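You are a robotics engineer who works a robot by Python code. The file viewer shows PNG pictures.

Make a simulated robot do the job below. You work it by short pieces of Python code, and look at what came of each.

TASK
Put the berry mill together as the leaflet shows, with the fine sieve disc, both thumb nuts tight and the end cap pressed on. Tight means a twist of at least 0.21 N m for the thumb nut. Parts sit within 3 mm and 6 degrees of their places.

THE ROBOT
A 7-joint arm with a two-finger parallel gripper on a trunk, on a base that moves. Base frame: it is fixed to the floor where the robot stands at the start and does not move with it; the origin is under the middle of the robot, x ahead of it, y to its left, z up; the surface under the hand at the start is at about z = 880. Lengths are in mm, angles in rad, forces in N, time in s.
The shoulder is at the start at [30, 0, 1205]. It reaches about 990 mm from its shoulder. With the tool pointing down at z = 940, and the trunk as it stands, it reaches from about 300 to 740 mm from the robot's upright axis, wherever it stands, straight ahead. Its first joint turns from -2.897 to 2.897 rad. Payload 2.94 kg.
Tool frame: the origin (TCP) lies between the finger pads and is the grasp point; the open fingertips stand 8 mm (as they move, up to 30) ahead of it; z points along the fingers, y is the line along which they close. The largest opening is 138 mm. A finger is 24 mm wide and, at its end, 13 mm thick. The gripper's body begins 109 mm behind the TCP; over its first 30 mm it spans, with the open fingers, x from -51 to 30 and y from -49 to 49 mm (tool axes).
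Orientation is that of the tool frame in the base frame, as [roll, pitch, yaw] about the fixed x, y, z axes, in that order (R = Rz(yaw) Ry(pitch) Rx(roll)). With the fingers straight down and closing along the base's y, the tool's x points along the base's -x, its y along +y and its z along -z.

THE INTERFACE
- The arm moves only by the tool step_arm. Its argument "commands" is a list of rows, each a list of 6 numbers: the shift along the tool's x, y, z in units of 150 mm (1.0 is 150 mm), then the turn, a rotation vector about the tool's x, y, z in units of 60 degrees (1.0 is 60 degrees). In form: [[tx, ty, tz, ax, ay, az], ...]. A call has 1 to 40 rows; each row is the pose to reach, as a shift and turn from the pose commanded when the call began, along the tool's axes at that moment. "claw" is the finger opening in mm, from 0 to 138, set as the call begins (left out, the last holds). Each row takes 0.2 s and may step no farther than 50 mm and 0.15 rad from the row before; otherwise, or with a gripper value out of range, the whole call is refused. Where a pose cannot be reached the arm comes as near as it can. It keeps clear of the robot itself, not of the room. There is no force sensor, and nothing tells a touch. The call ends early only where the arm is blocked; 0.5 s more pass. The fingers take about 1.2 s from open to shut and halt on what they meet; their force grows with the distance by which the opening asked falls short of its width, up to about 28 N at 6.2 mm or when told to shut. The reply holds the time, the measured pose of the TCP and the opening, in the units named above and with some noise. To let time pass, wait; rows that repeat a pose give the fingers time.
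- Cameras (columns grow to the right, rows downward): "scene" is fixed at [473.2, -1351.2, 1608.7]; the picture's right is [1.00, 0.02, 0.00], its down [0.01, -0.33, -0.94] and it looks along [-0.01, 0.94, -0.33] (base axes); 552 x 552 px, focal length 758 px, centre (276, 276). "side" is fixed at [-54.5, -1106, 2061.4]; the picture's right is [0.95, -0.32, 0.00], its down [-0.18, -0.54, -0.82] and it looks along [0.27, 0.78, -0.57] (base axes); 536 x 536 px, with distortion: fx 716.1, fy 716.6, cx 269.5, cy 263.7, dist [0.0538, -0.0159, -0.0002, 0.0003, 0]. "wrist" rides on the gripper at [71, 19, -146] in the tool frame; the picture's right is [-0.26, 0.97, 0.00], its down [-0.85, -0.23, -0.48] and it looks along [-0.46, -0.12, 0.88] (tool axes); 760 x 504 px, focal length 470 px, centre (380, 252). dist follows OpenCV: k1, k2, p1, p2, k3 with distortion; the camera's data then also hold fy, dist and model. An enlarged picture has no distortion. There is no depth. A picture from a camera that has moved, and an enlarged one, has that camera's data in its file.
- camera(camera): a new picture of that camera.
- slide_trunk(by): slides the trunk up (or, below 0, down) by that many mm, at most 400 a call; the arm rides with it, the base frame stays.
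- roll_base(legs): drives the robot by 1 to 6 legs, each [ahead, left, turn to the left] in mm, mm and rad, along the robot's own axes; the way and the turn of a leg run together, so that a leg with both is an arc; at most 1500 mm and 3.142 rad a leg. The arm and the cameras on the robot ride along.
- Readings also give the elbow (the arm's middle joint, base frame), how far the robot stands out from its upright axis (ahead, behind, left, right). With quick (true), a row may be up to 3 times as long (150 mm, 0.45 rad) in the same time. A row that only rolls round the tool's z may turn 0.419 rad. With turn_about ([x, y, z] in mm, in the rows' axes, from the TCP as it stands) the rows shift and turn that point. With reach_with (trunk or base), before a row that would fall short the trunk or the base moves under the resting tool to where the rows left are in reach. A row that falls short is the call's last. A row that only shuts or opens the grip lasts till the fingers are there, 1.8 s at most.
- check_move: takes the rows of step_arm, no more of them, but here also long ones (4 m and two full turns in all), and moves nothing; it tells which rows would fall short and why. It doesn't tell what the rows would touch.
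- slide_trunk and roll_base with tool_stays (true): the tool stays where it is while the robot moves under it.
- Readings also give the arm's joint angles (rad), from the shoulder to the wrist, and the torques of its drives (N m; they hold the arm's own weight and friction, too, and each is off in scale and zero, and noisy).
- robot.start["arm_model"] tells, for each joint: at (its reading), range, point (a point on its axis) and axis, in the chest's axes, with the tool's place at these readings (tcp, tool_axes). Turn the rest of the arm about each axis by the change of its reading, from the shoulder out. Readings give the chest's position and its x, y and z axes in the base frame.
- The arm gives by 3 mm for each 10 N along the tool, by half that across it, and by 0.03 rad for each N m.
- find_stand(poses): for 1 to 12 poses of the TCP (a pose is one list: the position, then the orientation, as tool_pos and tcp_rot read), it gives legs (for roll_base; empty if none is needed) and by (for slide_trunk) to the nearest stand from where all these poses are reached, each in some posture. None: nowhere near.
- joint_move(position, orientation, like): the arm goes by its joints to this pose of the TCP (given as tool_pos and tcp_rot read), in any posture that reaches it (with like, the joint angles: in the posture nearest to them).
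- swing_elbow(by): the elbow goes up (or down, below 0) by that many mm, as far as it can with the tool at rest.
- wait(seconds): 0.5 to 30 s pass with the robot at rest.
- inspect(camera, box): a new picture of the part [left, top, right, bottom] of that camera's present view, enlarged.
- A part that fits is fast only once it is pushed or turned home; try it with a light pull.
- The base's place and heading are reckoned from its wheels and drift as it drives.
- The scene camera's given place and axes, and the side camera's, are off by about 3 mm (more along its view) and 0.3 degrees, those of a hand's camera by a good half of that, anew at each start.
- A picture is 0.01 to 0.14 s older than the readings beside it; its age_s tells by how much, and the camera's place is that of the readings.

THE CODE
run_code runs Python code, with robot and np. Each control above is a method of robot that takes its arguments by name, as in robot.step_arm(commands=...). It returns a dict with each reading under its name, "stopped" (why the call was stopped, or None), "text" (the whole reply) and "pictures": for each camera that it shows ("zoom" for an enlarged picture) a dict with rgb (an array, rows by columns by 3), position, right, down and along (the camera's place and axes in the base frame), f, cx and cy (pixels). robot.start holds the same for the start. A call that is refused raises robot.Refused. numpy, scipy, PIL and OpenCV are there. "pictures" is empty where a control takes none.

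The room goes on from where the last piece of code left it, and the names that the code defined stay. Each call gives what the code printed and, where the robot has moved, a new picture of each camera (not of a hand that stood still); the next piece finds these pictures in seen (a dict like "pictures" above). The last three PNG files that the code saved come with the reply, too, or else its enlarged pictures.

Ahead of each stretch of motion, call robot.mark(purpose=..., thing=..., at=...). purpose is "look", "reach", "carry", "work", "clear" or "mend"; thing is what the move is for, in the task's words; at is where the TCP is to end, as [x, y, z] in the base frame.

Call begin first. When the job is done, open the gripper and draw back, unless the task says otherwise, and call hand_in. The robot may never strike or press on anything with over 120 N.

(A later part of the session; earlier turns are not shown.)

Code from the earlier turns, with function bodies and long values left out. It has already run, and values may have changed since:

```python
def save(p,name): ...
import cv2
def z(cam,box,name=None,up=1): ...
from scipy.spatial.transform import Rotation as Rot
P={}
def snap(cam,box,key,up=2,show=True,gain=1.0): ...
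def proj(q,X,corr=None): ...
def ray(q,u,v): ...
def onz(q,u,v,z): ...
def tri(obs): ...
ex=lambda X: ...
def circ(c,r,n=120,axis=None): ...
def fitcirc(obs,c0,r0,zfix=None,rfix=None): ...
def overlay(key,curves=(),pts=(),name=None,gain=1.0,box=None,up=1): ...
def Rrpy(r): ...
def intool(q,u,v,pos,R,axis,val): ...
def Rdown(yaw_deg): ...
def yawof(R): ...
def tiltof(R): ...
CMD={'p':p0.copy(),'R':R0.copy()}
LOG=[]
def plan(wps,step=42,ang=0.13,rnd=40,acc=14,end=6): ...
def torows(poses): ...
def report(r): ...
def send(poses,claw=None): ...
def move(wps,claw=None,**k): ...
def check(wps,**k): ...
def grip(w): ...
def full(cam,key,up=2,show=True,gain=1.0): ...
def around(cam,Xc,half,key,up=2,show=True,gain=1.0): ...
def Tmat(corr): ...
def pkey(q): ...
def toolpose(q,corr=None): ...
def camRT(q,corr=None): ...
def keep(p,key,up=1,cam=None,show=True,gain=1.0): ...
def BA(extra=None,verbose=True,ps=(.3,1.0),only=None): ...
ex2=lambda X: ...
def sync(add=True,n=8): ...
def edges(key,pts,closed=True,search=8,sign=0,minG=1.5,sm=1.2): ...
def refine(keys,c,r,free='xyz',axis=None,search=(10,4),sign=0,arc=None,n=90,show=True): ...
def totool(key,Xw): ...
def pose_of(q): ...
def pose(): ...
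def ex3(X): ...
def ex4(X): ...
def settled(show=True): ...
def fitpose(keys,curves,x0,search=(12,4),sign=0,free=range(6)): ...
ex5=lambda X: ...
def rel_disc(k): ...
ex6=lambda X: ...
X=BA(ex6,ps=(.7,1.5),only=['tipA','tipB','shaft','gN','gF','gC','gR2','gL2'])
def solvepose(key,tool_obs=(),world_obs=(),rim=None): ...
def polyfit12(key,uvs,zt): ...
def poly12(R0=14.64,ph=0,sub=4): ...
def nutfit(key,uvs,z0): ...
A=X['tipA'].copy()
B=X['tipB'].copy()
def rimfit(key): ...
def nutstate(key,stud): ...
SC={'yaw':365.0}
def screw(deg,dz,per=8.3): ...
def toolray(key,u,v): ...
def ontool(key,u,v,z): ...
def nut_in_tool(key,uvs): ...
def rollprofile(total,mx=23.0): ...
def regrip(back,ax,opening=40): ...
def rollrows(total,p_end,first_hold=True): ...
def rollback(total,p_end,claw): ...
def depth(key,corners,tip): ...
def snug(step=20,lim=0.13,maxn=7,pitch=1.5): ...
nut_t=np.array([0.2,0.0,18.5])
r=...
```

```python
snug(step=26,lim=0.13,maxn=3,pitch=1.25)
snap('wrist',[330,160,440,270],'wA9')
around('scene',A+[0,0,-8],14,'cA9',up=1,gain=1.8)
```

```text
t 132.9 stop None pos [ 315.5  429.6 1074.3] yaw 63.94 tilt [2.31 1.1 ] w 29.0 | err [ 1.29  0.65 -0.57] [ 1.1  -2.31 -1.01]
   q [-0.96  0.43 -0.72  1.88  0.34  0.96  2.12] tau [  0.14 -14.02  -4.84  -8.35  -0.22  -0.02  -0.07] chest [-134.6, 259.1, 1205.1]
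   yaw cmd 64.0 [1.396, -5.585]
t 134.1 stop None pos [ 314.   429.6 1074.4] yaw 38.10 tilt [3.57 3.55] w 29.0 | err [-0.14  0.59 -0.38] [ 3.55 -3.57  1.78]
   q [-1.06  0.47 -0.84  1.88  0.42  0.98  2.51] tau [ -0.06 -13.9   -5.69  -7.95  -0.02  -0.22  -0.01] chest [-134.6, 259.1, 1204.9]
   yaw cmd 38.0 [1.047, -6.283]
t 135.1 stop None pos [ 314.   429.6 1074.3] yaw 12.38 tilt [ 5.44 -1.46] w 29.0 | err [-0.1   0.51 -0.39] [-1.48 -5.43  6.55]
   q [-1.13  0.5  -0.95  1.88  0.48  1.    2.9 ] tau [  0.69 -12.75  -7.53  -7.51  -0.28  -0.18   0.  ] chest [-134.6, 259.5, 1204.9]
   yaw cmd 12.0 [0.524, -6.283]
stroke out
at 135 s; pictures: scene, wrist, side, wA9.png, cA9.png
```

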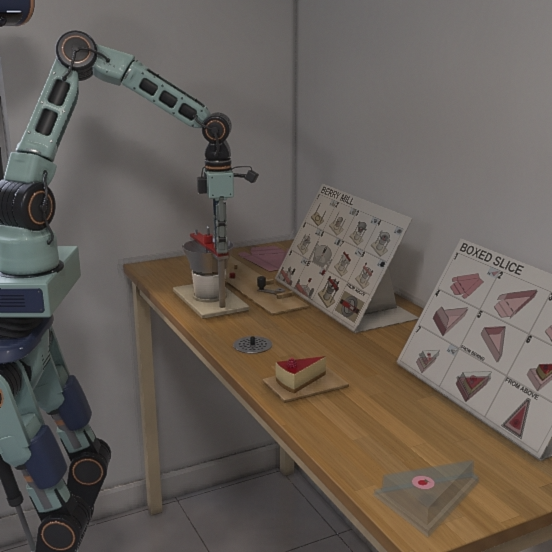

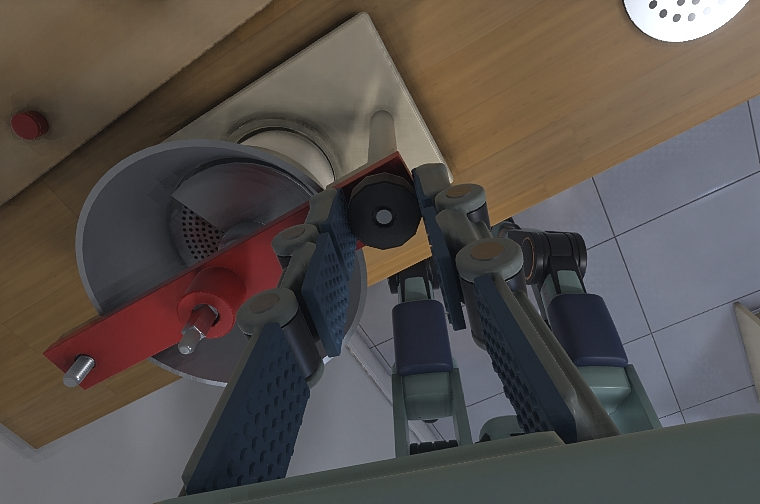

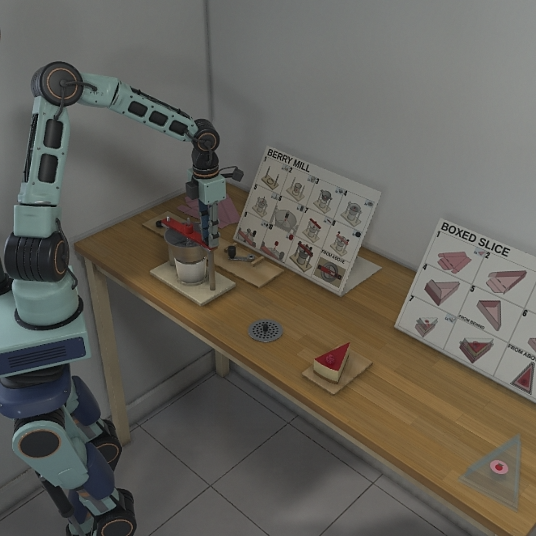

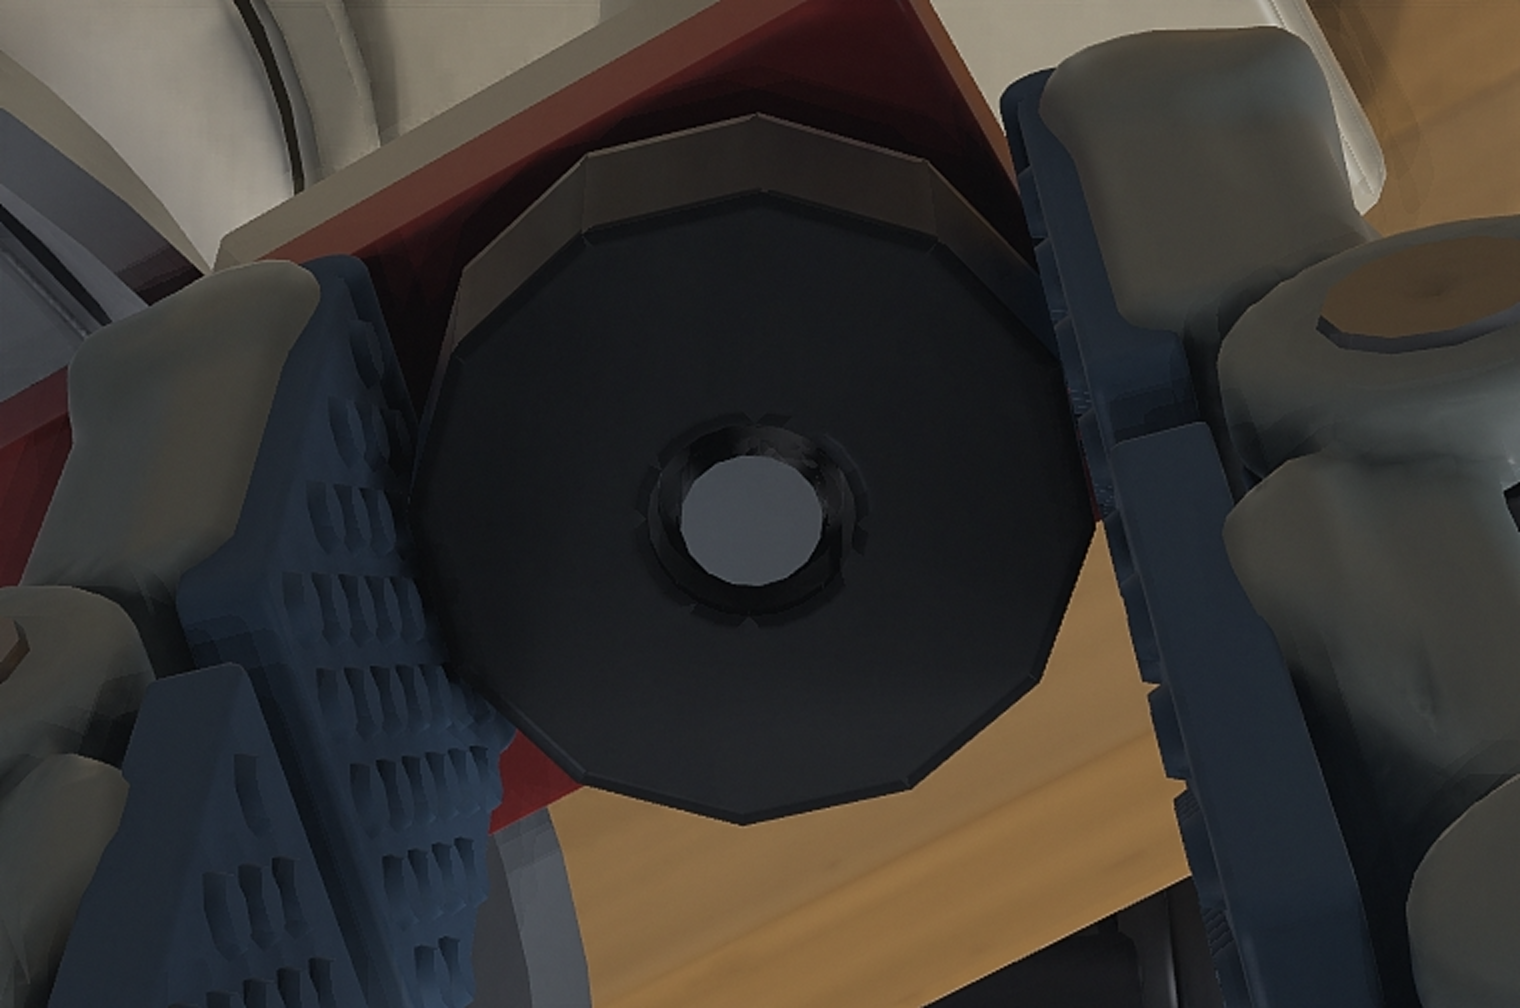

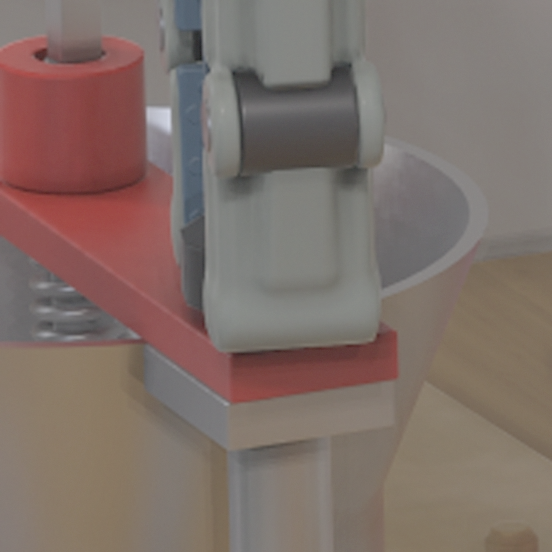

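```python
pe=np.array([314.1,429.0,1074.8])
rows=rollrows(360,pe); c=robot.check_move(commands=rows)['text']; print(c)
if 'every row' in c:
    robot.mark(purpose='reach',thing='first thumb nut',at=[float(v) for v in pe])
    rollback(360,pe,42)
    robot.mark(purpose='work',thing='first thumb nut',at=[float(v) for v in pe])
    grip(0)
    SC['ax']=CMD['p']+CMD['R']@np.array([nut_t[0],nut_t[1],0])
    snug(step=24,lim=0.13,maxn=6,pitch=1.25)
    snap('wrist',[330,160,440,270],'wA10')
    around('scene',A+[0,0,-8],14,'cA10',up=1,gain=1.8)
```

```text
every row is in reach
t 139.5 stop None pos [ 314.2  429.  1074.6] yaw 12.20 tilt [ 3.48 -1.9 ] w 42.1 | err [ 0.1  0.  -0.2] [-1.91 -3.48  3.56]
   q [-0.13  0.36  0.31  1.88 -0.14  0.93 -2.85] tau [  0.08 -15.94   1.56  -8.79  -0.07  -0.13  -0.02] chest [-134.5, 259.0, 1204.8]
t 140.2 stop None pos [ 314.3  428.5 1074.5] yaw 12.20 tilt [ 3.69 -2.88] w 28.7 | err [ 0.2 -0.5 -0.3] [-2.88 -3.69  3.56]
   q [-0.13  0.36  0.31  1.88 -0.14  0.93 -2.85] tau [  0.   -15.51   1.65  -9.25   0.13  -0.23  -0.05] chest [-134.5, 259.0, 1204.8]
t 141.4 stop None pos [ 314.3  428.7 1074.4] yaw 347.91 tilt [ 3.93 -5.54] w 28.7 | err [ 0.2  -0.38 -0.32] [-5.53 -3.93 -1.57]
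   q [-0.19  0.35  0.24  1.88 -0.11  0.92 -2.45] tau [  0.03 -15.95   1.5   -6.95   0.38   0.5   -0.01] chest [-134.3, 259.1, 1204.7]
   yaw cmd 348.0 [6.283, -1.396]
t 142.3 stop None pos [ 314.5  428.8 1074.4] yaw 324.19 tilt [-2.55 -0.12] w 28.7 | err [ 0.37 -0.36 -0.23] [-0.12  2.55  3.32]
   q [-0.24  0.35  0.17  1.88 -0.07  0.92 -2.07] tau [  1.19 -15.35  -0.7   -8.75  -0.17   0.41   0.13] chest [-134.5, 259.5, 1204.7]
   yaw cmd 324.0 [5.934, -1.047]
t 143.2 stop None pos [ 314.6  428.9 1074.3] yaw 300.18 tilt [0.87 1.67] w 28.7 | err [ 0.4  -0.31 -0.25] [ 1.66 -0.88  3.2 ]
   q [-0.3   0.35  0.1   1.88 -0.04  0.92 -1.68] tau [  1.67 -15.24  -1.61  -8.2   -0.19   0.45   0.13] chest [-134.5, 259.4, 1204.7]
   yaw cmd 300.0 [5.585, -2.094]
t 144.2 stop None pos [ 314.3  430.2 1075.7] yaw 276.46 tilt [-0.93  2.91] w 28.7 | err [0.03 0.96 1.23] [2.92 0.91 8.08]
   q [-0.39  0.34 -0.02  1.88  0.01  0.92 -1.31] tau [  0.31 -13.71  -0.97  -6.98   0.14   0.97   0.16] chest [-134.4, 259.2, 1204.6]
   yaw cmd 276.0 [5.236, -2.618]
at 144 s; pictures: scene, wrist, side, wA10.png, cA10.png
```

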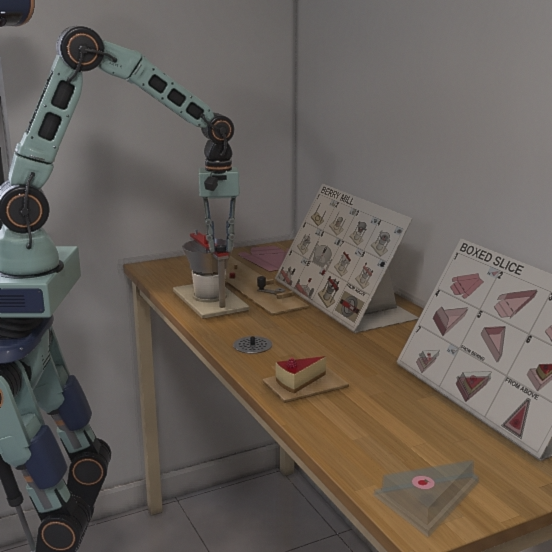

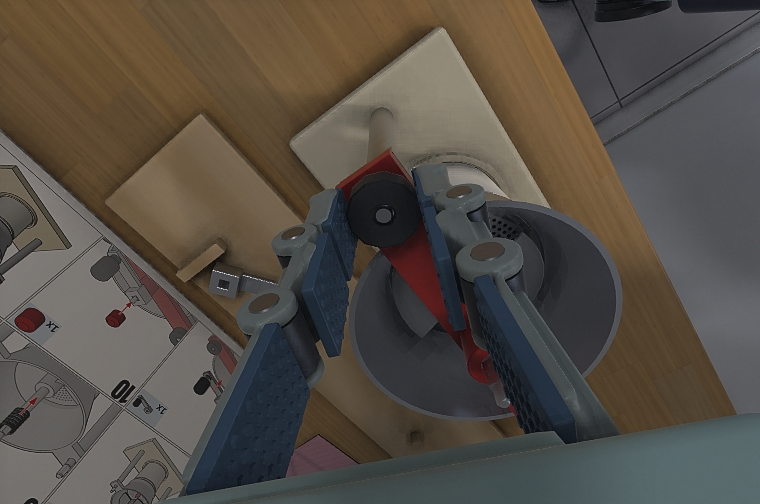

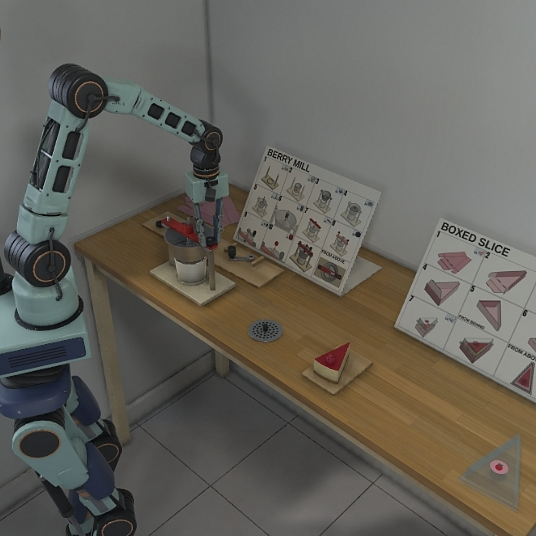

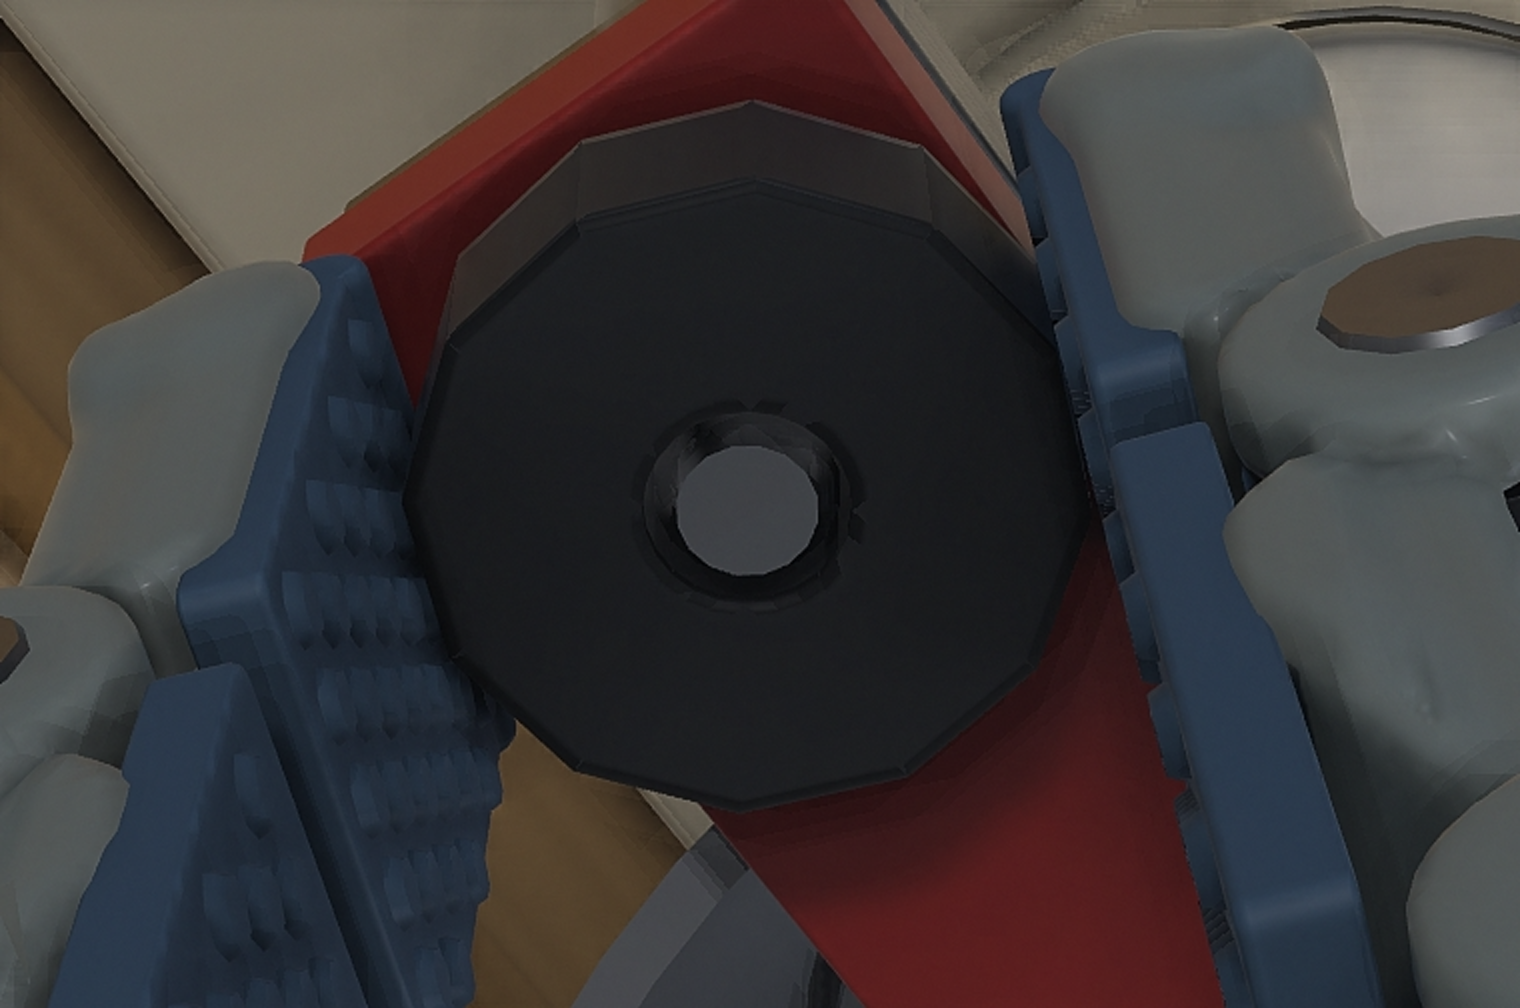

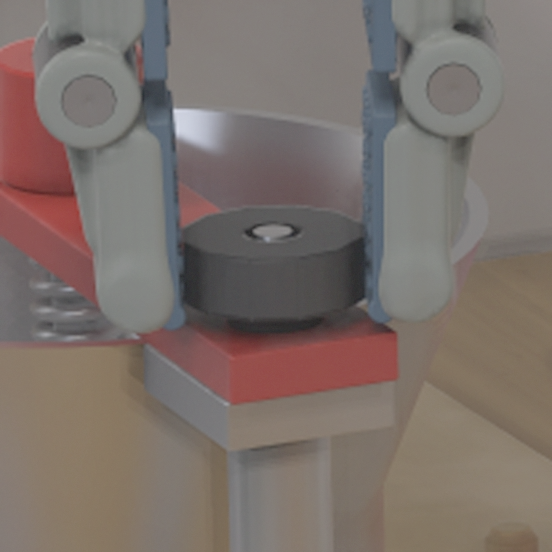

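```python
r=robot.camera(camera='wrist'); print(r.keys()); print(r['text'][:600])
r=robot.check_move(commands=[[0,0,0,0,0,0]]); print(r.keys())
t7=[l['joint torques'][6] for l in LOG if 'joint torques' in l]
print(len(t7),np.mean(t7[:-3]),np.std(t7[:-3]))
print(np.round(t7[-45:],2))
```

```text
dict_keys(['stopped', 'text', 'taken', 'pictures'])
taken
dict_keys(['stopped', 'text', 'every row is in reach', 'pictures'])
85 -0.010853658536585367 0.04834331541331951
[-0.02 -0.04 -0.1  -0.06  0.    0.05  0.03  0.04  0.02 -0.01 -0.02  0.01  0.06 -0.07 -0.04 -0.03  0.    0.04  0.05  0.02 -0.03 -0.01  0.04  0.06 -0.09 -0.02
  0.08 -0.06 -0.02 -0.05  0.    0.07  0.03  0.06  0.05 -0.06 -0.07 -0.01  0.   -0.02 -0.05 -0.01  0.13  0.13  0.16]
at 144 s; pictures: scene, wrist, side
```

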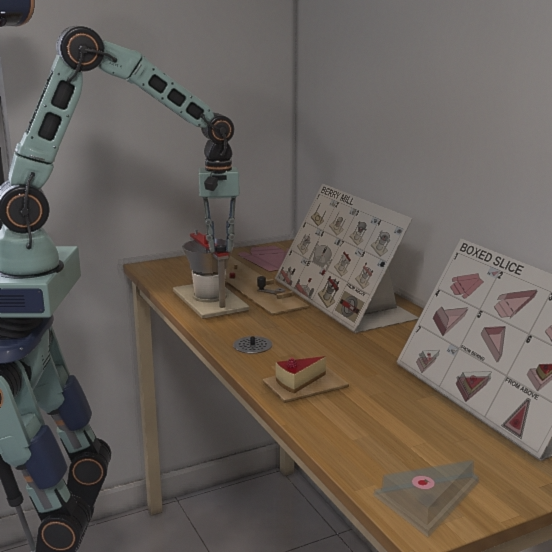

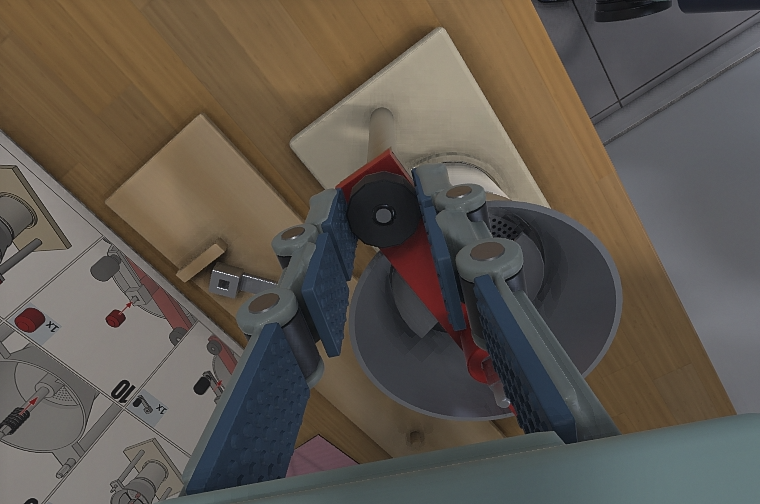

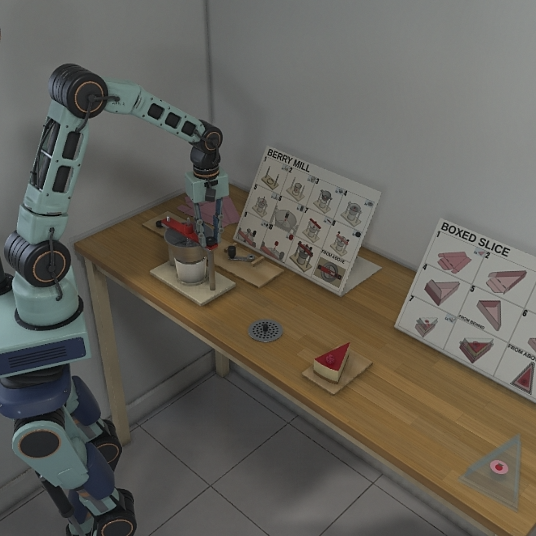

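```python
def standshot(): 
    uv=proj(seen['side'] if False else P['sideref'],B) if 'sideref' in P else None
def farview(stud):
    c=robot.camera(camera='scene')['pictures']['scene']; u,v=proj(c,stud+[0,0,-12])
    b=[int(u)-12,int(v)-12,int(u)+12,int(v)+12]
    return robot.inspect(camera='scene',box=b)['pictures']['zoom']['rgb']
def baseview():
    z=robot.inspect(camera='scene',box=[170,280,254,324])['pictures']['zoom']['rgb']
    return cv2.GaussianBlur(cv2.cvtColor(z,cv2.COLOR_RGB2GRAY).astype(np.float32),(0,0),1.5)
def baseshift(ref):
    g=baseview(); h,w=g.shape; out=[]
    for sl in ((slice(0,h//2),slice(0,w//4)),(slice(h//3,h),slice(w//5,w//2)),(slice(h//4,3*h//4),slice(3*w//4,w))):
        a,b=ref[sl],g[sl]; M=np.eye(2,3,dtype=np.float32)
        try: _,M=cv2.findTransformECC(a,b,M,cv2.MOTION_TRANSLATION); out.append(M[:,2]*84/w*2.5)
        except Exception: out.append(np.array([9.,9.]))
    return np.array(out)
BREF=baseview()
def t7avg(n): return [robot.wait(seconds=0.5)['joint torques'][6] for _ in range(n)]
def tighten(step,goal,maxn):
    for i in range(maxn):
        r=screw(step,-1.25*step/360); tq=[r['joint torques'][6]]
        if tq[0]>goal-0.1: tq+=t7avg(2)
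        sh=baseshift(BREF); print('   >>> tau7',tq,'mean %.3f'%np.mean(tq),'stand shift mm',np.round(sh.ravel(),1))
        if r['stopped'] or np.mean(tq)>goal or abs(sh).max()>1.0: break
tighten(18,0.32,4)
snap('wrist',[330,160,440,270],'wA11')
around('scene',A+[0,0,-8],14,'cA11',up=1,gain=1.8)
```

```text
t 145.0 stop None pos [ 314.4  430.2 1075.6] yaw 258.53 tilt [ 0.38 -1.1 ] w 28.7 | err [0.06 0.96 1.2 ] [-1.1  -0.38  9.24]
   q [-0.43  0.34 -0.07  1.88  0.03  0.92 -1.01] tau [  1.42 -16.22  -2.68  -7.54  -0.18   0.31   0.28] chest [-134.9, 259.0, 1203.7]
   yaw cmd 258.0 [4.887, -2.967]
   >>> tau7 [0.28, 0.09, -0.01] mean 0.120 stand shift mm [-0. -0.  0.  0.  0.  0.]
t 147.0 stop None pos [ 314.3  428.7 1074.5] yaw 240.25 tilt [-1.01 -0.57] w 28.3 | err [-0.1  -0.51  0.16] [-0.57  1.01  4.39]
   q [-0.48  0.35 -0.12  1.88  0.05  0.92 -0.71] tau [ -0.29 -14.78  -1.22  -7.75   0.    -0.02   0.11] chest [-135.2, 258.5, 1203.8]
   yaw cmd 240.0 [4.538, -3.142]
   >>> tau7 [0.11] mean 0.110 stand shift mm [-0. -0.  0.  0.  0. -0.]
t 147.9 stop None pos [ 314.2  430.6 1075.2] yaw 222.32 tilt [-1.82 -2.46] w 27.0 | err [-0.24  1.42  0.92] [-2.45  1.83  5.56]
   q [-0.52  0.35 -0.17  1.87  0.07  0.93 -0.42] tau [  0.32 -16.47  -1.58  -7.95   0.14  -0.23   0.26] chest [-135.0, 258.7, 1203.8]
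   yaw cmd 222.0 [4.189, -2.793]
   >>> tau7 [0.26, 0.15, 0.09] mean 0.167 stand shift mm [-0. -0.  0.  0.  0.  0.]
t 149.8 stop None pos [ 314.1  430.6 1075.1] yaw 204.79 tilt [-2.06 -0.3 ] w 27.0 | err [-0.38  1.48  0.88] [-0.29  2.07 13.71]
   q [-0.56  0.35 -0.22  1.88  0.09  0.92 -0.13] tau [ -0.29 -16.65  -1.56  -8.21   0.14  -0.36   0.35] chest [-134.9, 258.6, 1203.8]
   yaw cmd 204.0 [3.84, -3.142]
   >>> tau7 [0.35, 0.05, 0.1] mean 0.167 stand shift mm [-0.  -0.   0.   0.  -0.1 -0. ]
at 151 s; pictures: scene, wrist, side, wA11.png, cA11.png
```

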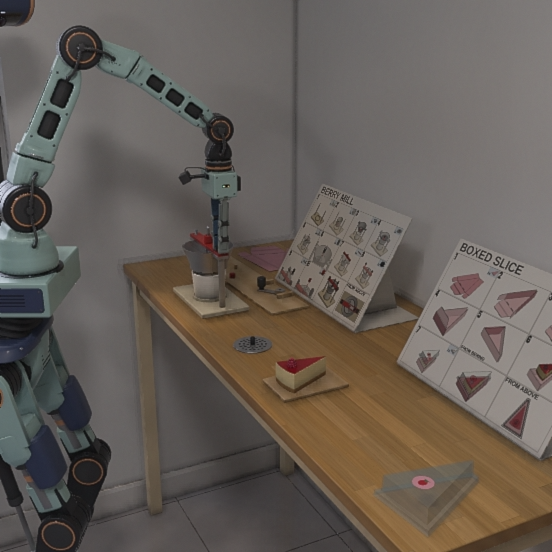

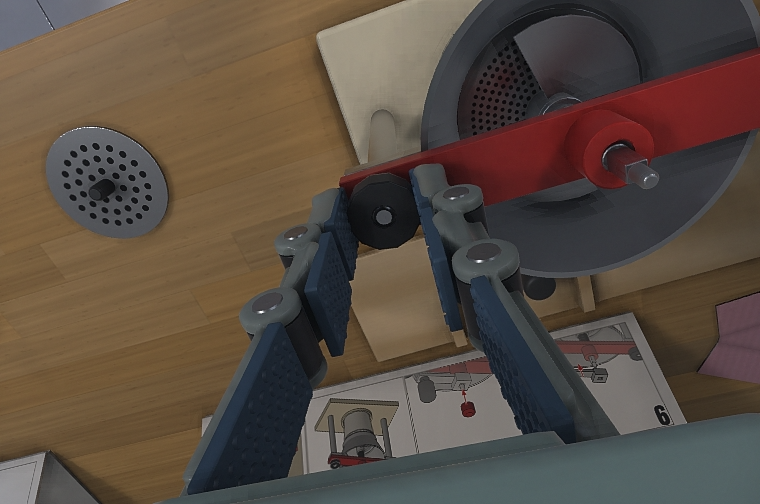

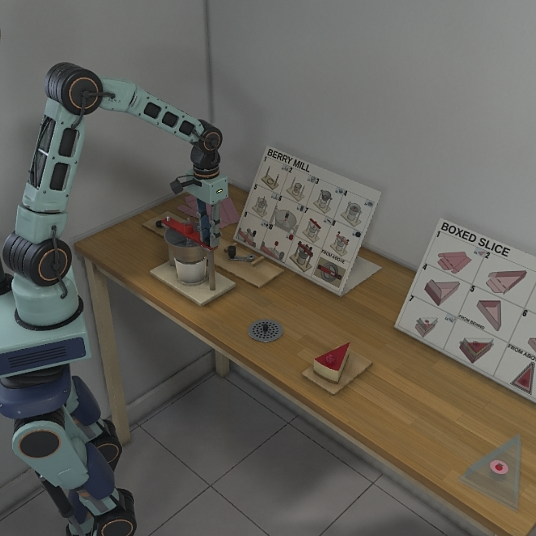

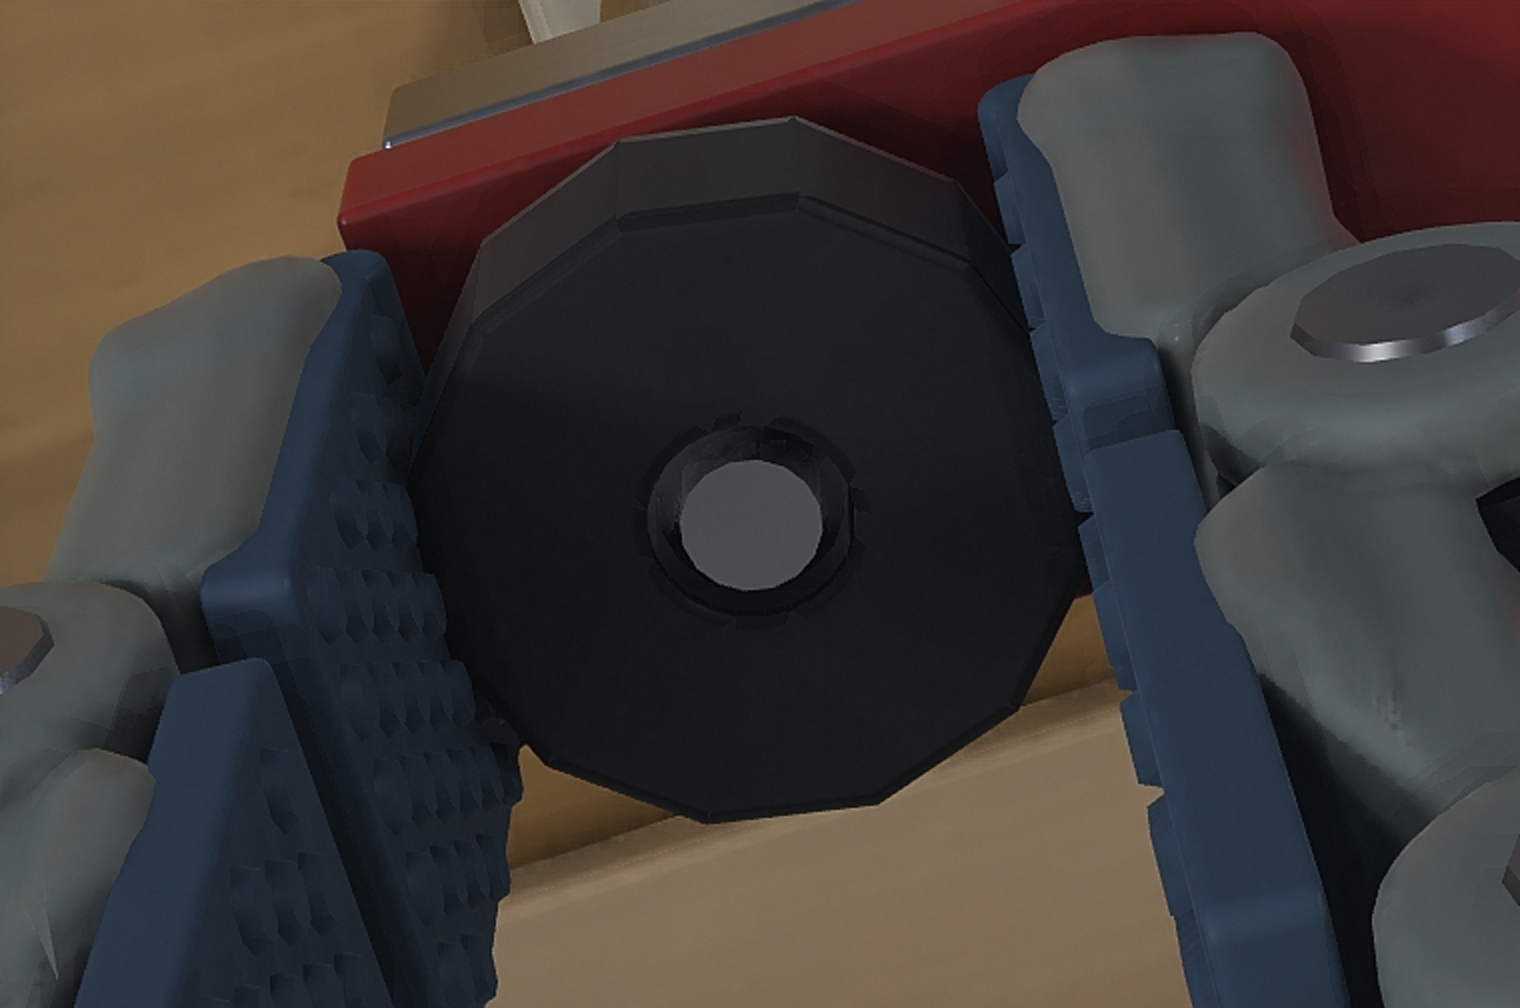

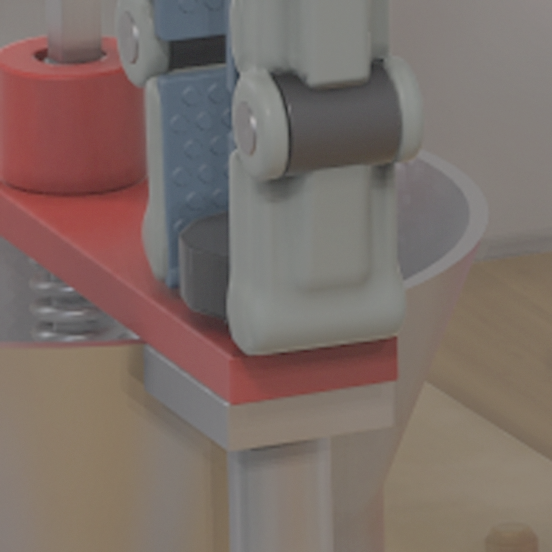

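```python
r=screw(14,-0.03); print('stand shift',np.round(baseshift(BREF).ravel(),1))
snap('wrist',[330,160,440,270],'wA12')
```

```text
t 151.5 stop None pos [ 314.1  430.6 1075.1] yaw 190.63 tilt [-1.86 -0.95] w 27.0 | err [-0.39  1.52  0.91] [-0.94  1.86 11.06]
   q [-0.6   0.36 -0.26  1.88  0.11  0.93  0.1 ] tau [ -0.81 -16.75  -1.03  -9.03   0.54  -0.63   0.31] chest [-134.3, 258.3, 1203.3]
   yaw cmd 190.0 [3.665, -4.014]
stand shift [-0.  -0.   0.   0.  -0.2 -0. ]
at 151 s; pictures: scene, wrist, side, wA12.png
```

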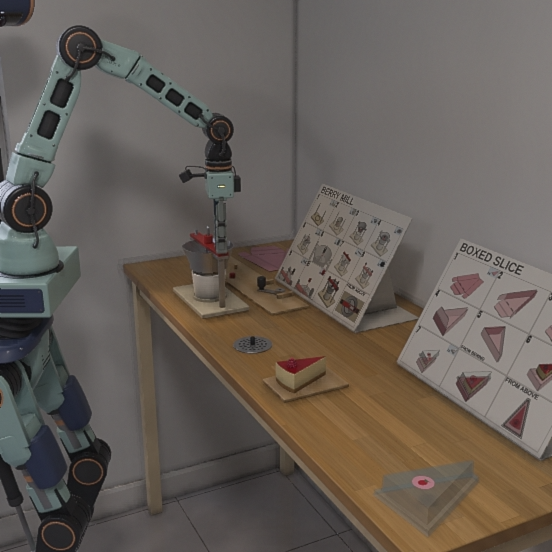

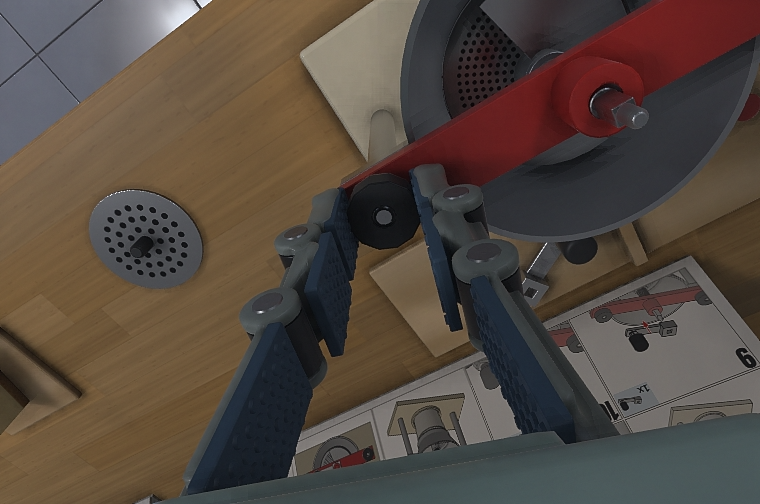

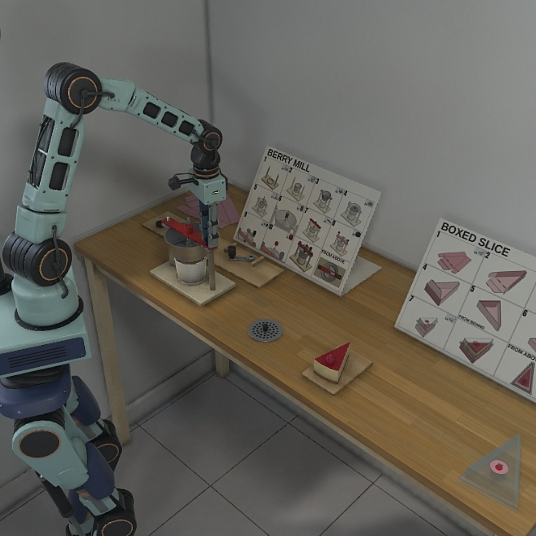

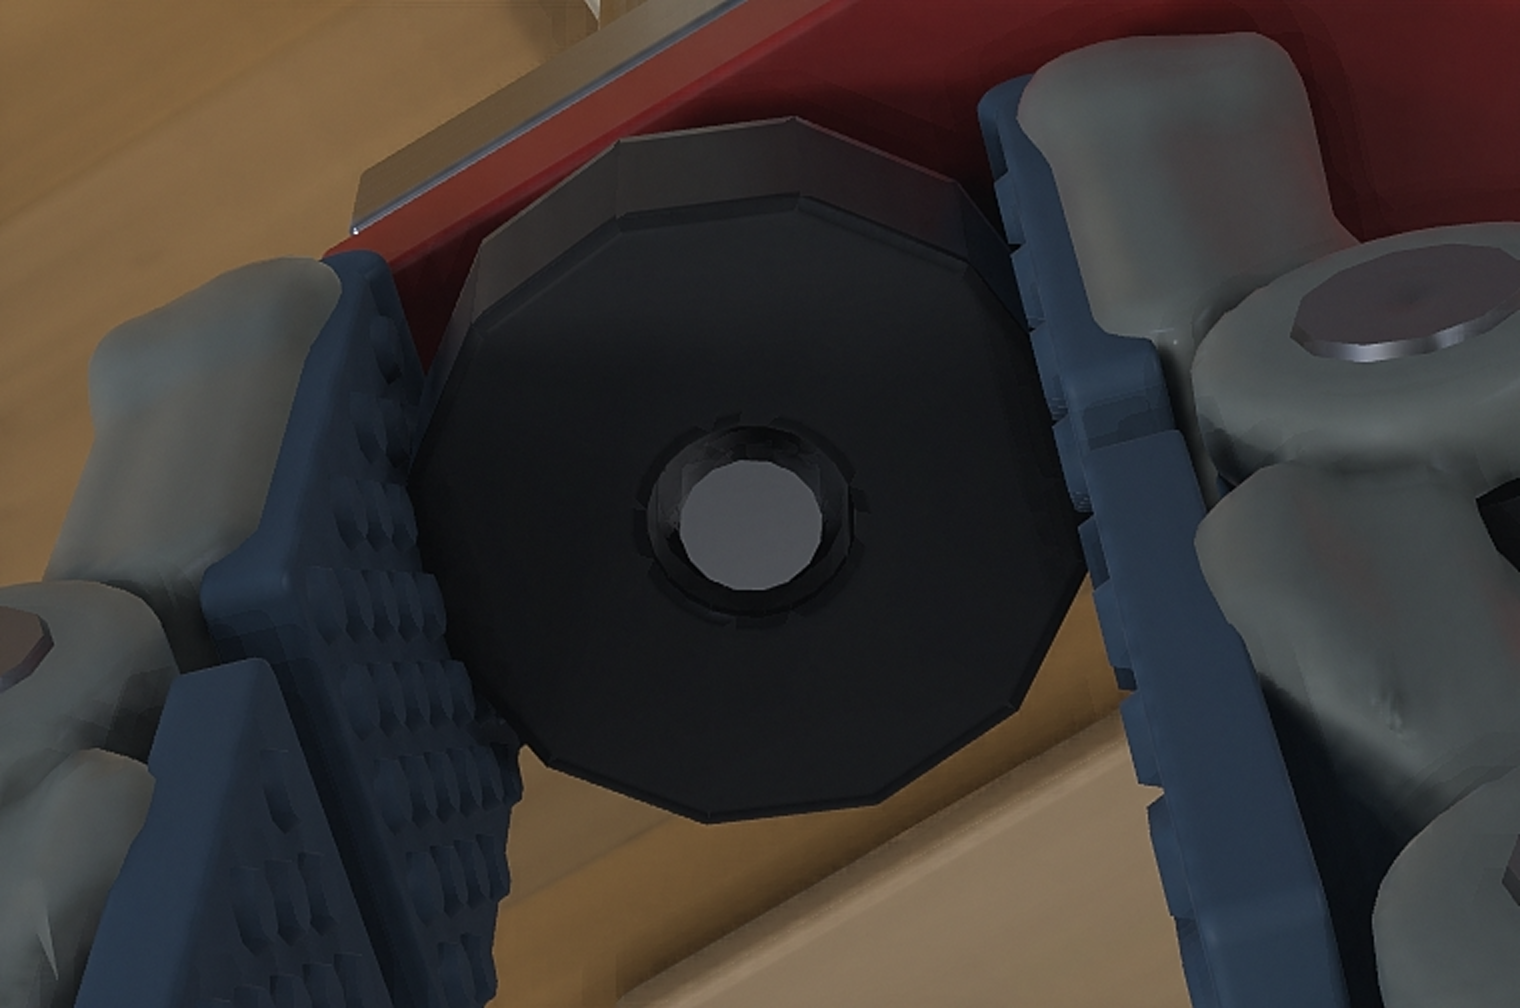

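```python
def torows(poses):
    rows=[]; prev=np.zeros(3)
    for p,R in poses:
        d=(p-CMD['p'])@CMD['R']/150; rv=Rot.from_matrix(CMD['R'].T@R).as_rotvec(); n=np.linalg.norm(rv)
        if n>1e-9:
            c=[rv*(n+2*np.pi*k)/n for k in (-1,0,1)]; rv=min(c,key=lambda x:np.linalg.norm(x-prev))
        elif np.linalg.norm(prev)>np.pi: rv=prev/np.linalg.norm(prev)*2*np.pi
        prev=rv; rows.append([*map(float,d),*map(float,rv/np.radians(60))])
    return rows
N2=np.array(X['nutF']); print(N2)
hov=np.array([N2[0],N2[1],899.5+31.3+22])
wps=[((314.4,429.5,1128),Rdown(215)),((270,690,1128),Rdown(315)),((hov[0],hov[1],1040),Rdown(372)),(hov,Rdown(387))]
poses=[(CMD['p'].copy(),CMD['R'].copy())]+plan(wps,ang=0.145,rnd=45)
print(len(poses)); print(np.array([np.r_[p,yawof(R)] for p,R in poses]).round(0))
print(robot.check_move(commands=torows(poses))['text'])
```

```text
[249.81 811.44 899.95]
28
[[ 314.  429. 1074.  190.]
 [ 314.  429. 1080.  193.]
 [ 314.  429. 1092.  198.]
 [ 314.  430. 1108.  206.]
 [ 314.  435. 1120.  214.]
 [ 311.  448. 1127.  222.]
 [ 308.  468. 1128.  230.]
 [ 304.  489. 1128.  238.]
 [ 301.  510. 1128.  246.]
 [ 297.  530. 1128.  254.]
 [ 294.  551. 1128.  262.]
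 [ 290.  572. 1128.  270.]
 [ 287.  593. 1128.  278.]
 [ 283.  614. 1128.  286.]
 [ 279.  635. 1128.  294.]
 [ 276.  656. 1128.  302.]
 [ 272.  676. 1125.  310.]
 [ 269.  695. 1119.  318.]
 [ 266.  713. 1110.  326.]
 [ 263.  730. 1099.  334.]
 [ 260.  747. 1087.  342.]
 [ 258.  764. 1074.  350.]
 [ 255.  781. 1062.  358.]
 [ 253.  795. 1048.    6.]
 [ 251.  806. 1027.   14.]
 [ 250.  811.  990.   21.]
 [ 250.  811.  965.   25.]
 [ 250.  811.  953.   27.]]
every row is in reach
at 151 s; pictures: scene, wrist, side
```

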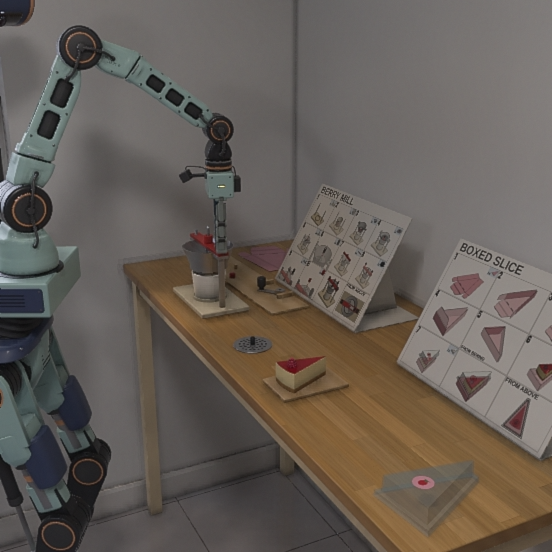

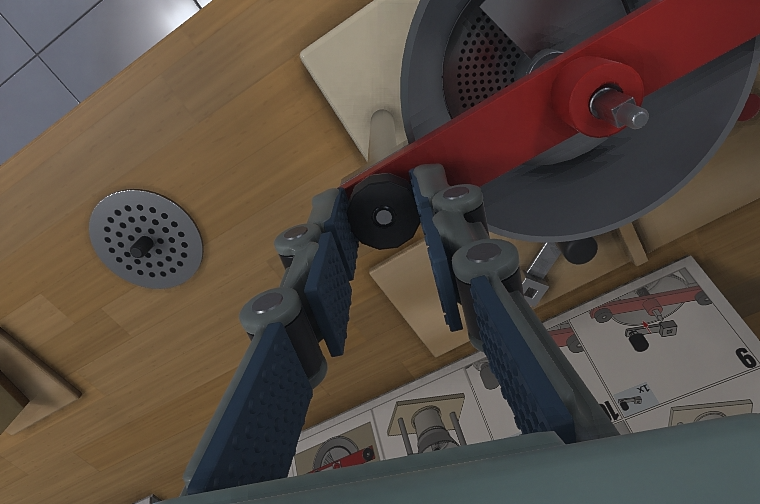

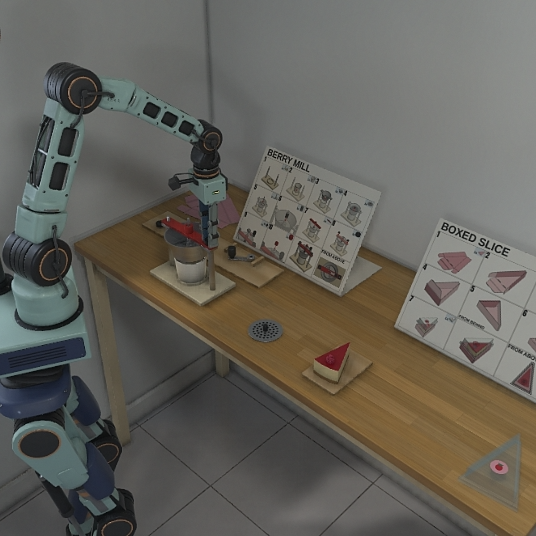

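```python
robot.mark(purpose='reach',thing='second thumb nut',at=[float(N2[0]),float(N2[1]),918.5])
send(poses,44); SC['yaw']=387
settled(); full('wrist','w50',show=False); around('wrist',N2,50,'w50z',up=1,gain=1.5)
```

```text
t 157.8 stop None pos [250.8 811.6 951.5] yaw 27.50 tilt [-1.5  -1.45] w 44.1 | err [ 0.99  0.16 -1.3 ] [-1.44  1.51  8.76]
   q [-0.8   1.09  0.42  0.99 -0.41  1.13 -2.43] tau [  0.14 -25.78   3.91  -9.21  -0.03  -0.29   0.06] chest [-135.5, 258.7, 1205.3]
   settled [248.38 812.04 952.58] yaw 27.32 tilt [-1.47  1.48] err [-1.43  0.6  -0.22] [1.49 1.46 5.51]
at 158 s; pictures: scene, wrist, side, w50z.png
```

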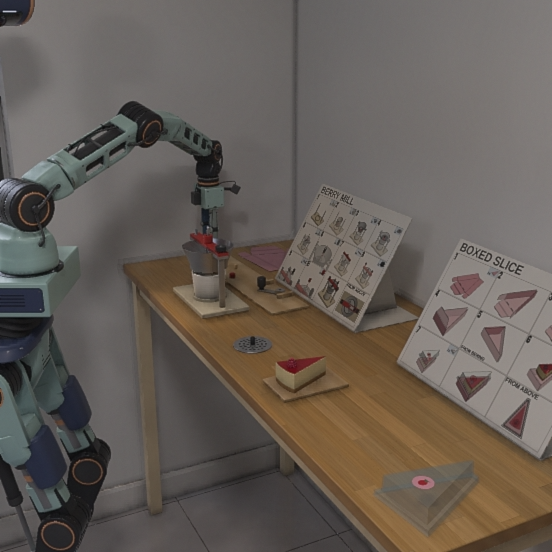

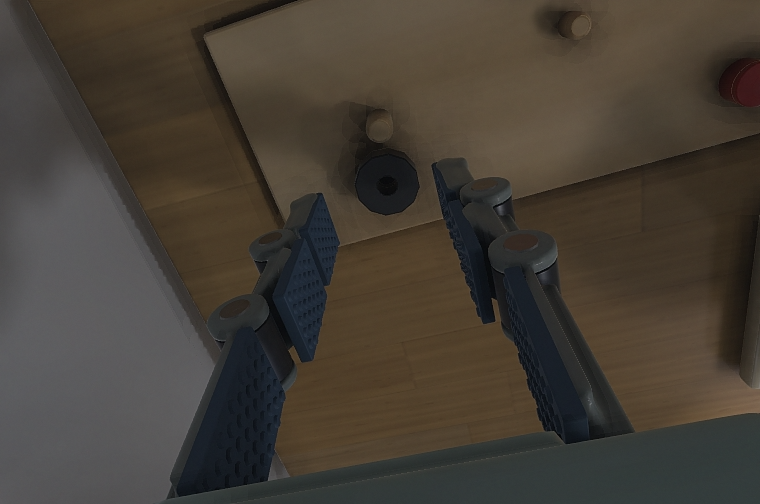

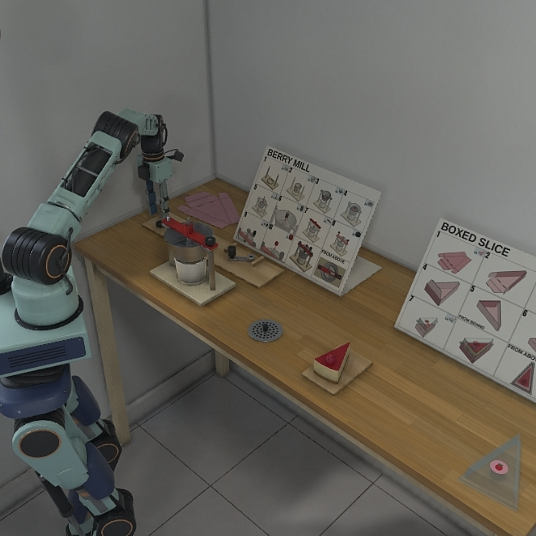

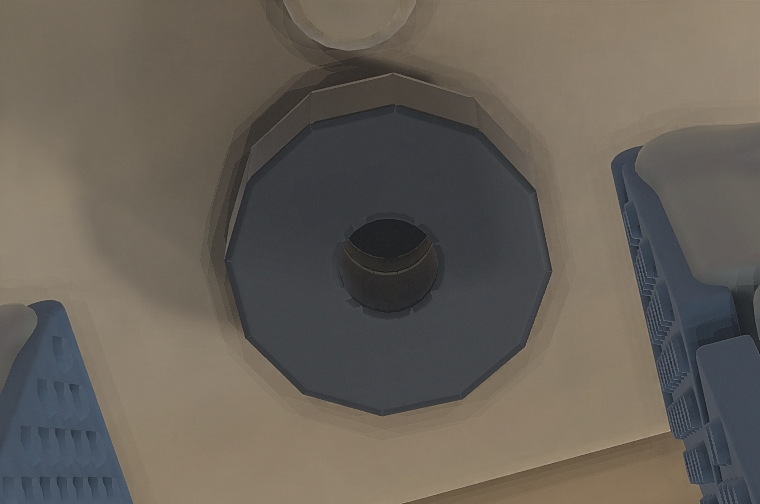

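```python
cs=[(395,104),(477,128),(536,191),(552,271),(526,346),(462,399),(382,416),(304,393),(246,340),(225,261),(249,182),(311,123)]
s,ph=nut_in_tool('w50z',cs); print('in tool',s,ph)
p,R=toolpose(P['w50z']); print('world',p+R@s, 'tool',p)
ps=np.array([pose()[0] for _ in range(5)]); print(ps.mean(0),ps.std(0),CMD['p'])
around('side',N2,12,'s50',up=1,gain=1.6)
print(proj('s50',p+R@s))
```

```text
in tool [ 0.48  0.2  51.57] -13.017765102026631
world [248.82 812.17 901.01] tool [248.38 812.04 952.58]
[248.38 812.04 952.58] [0. 0. 0.] [249.81 811.44 952.8 ]
[264.25 254.58]
at 158 s; pictures: s50.png
```

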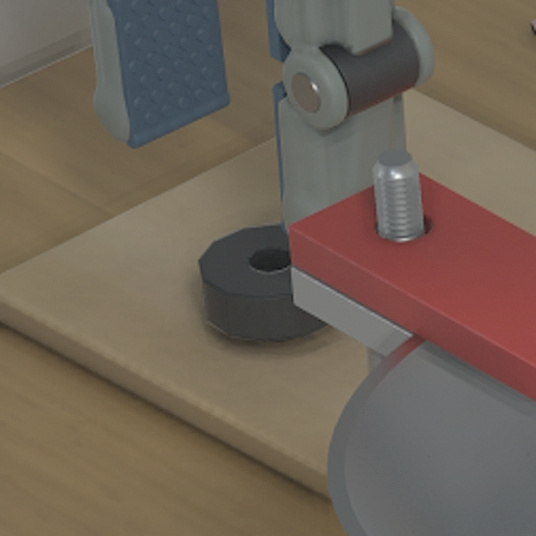

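```python
move([((CMD['p'][0],CMD['p'][1],919.6),Rdown(379.2))],step=16,end=4); SC['yaw']=379.2
grip(0); settled(); snap('wrist',[330,160,440,270],'wB0')
```

```text
t 158.9 stop None pos [250.2 813.7 919.8] yaw 19.31 tilt [ 1.8  -2.12] w 44.1 | err [0.39 2.26 0.2 ] [-2.12 -1.8   1.9 ]
   q [-0.82  1.14  0.39  0.99 -0.4   1.08 -2.29] tau [ -0.21 -25.92   3.91  -9.03   0.05   0.02  -0.13] chest [-135.4, 258.7, 1205.3]
t 159.6 stop None pos [250.3 813.8 919.9] yaw 19.31 tilt [ 0.86 -2.45] w 26.9 | err [0.49 2.36 0.3 ] [-2.45 -0.85  1.9 ]
   q [-0.82  1.14  0.39  0.98 -0.4   1.08 -2.29] tau [  0.08 -26.26   4.29  -9.14   0.08  -0.11  -0.08] chest [-135.3, 258.8, 1205.3]
   settled [250.31 812.09 918.37] yaw 19.37 tilt [ 0.49 -1.86] err [ 0.49  0.65 -1.23] [-1.86 -0.49  2.94]
at 160 s; pictures: scene, wrist, side, wB0.png
```

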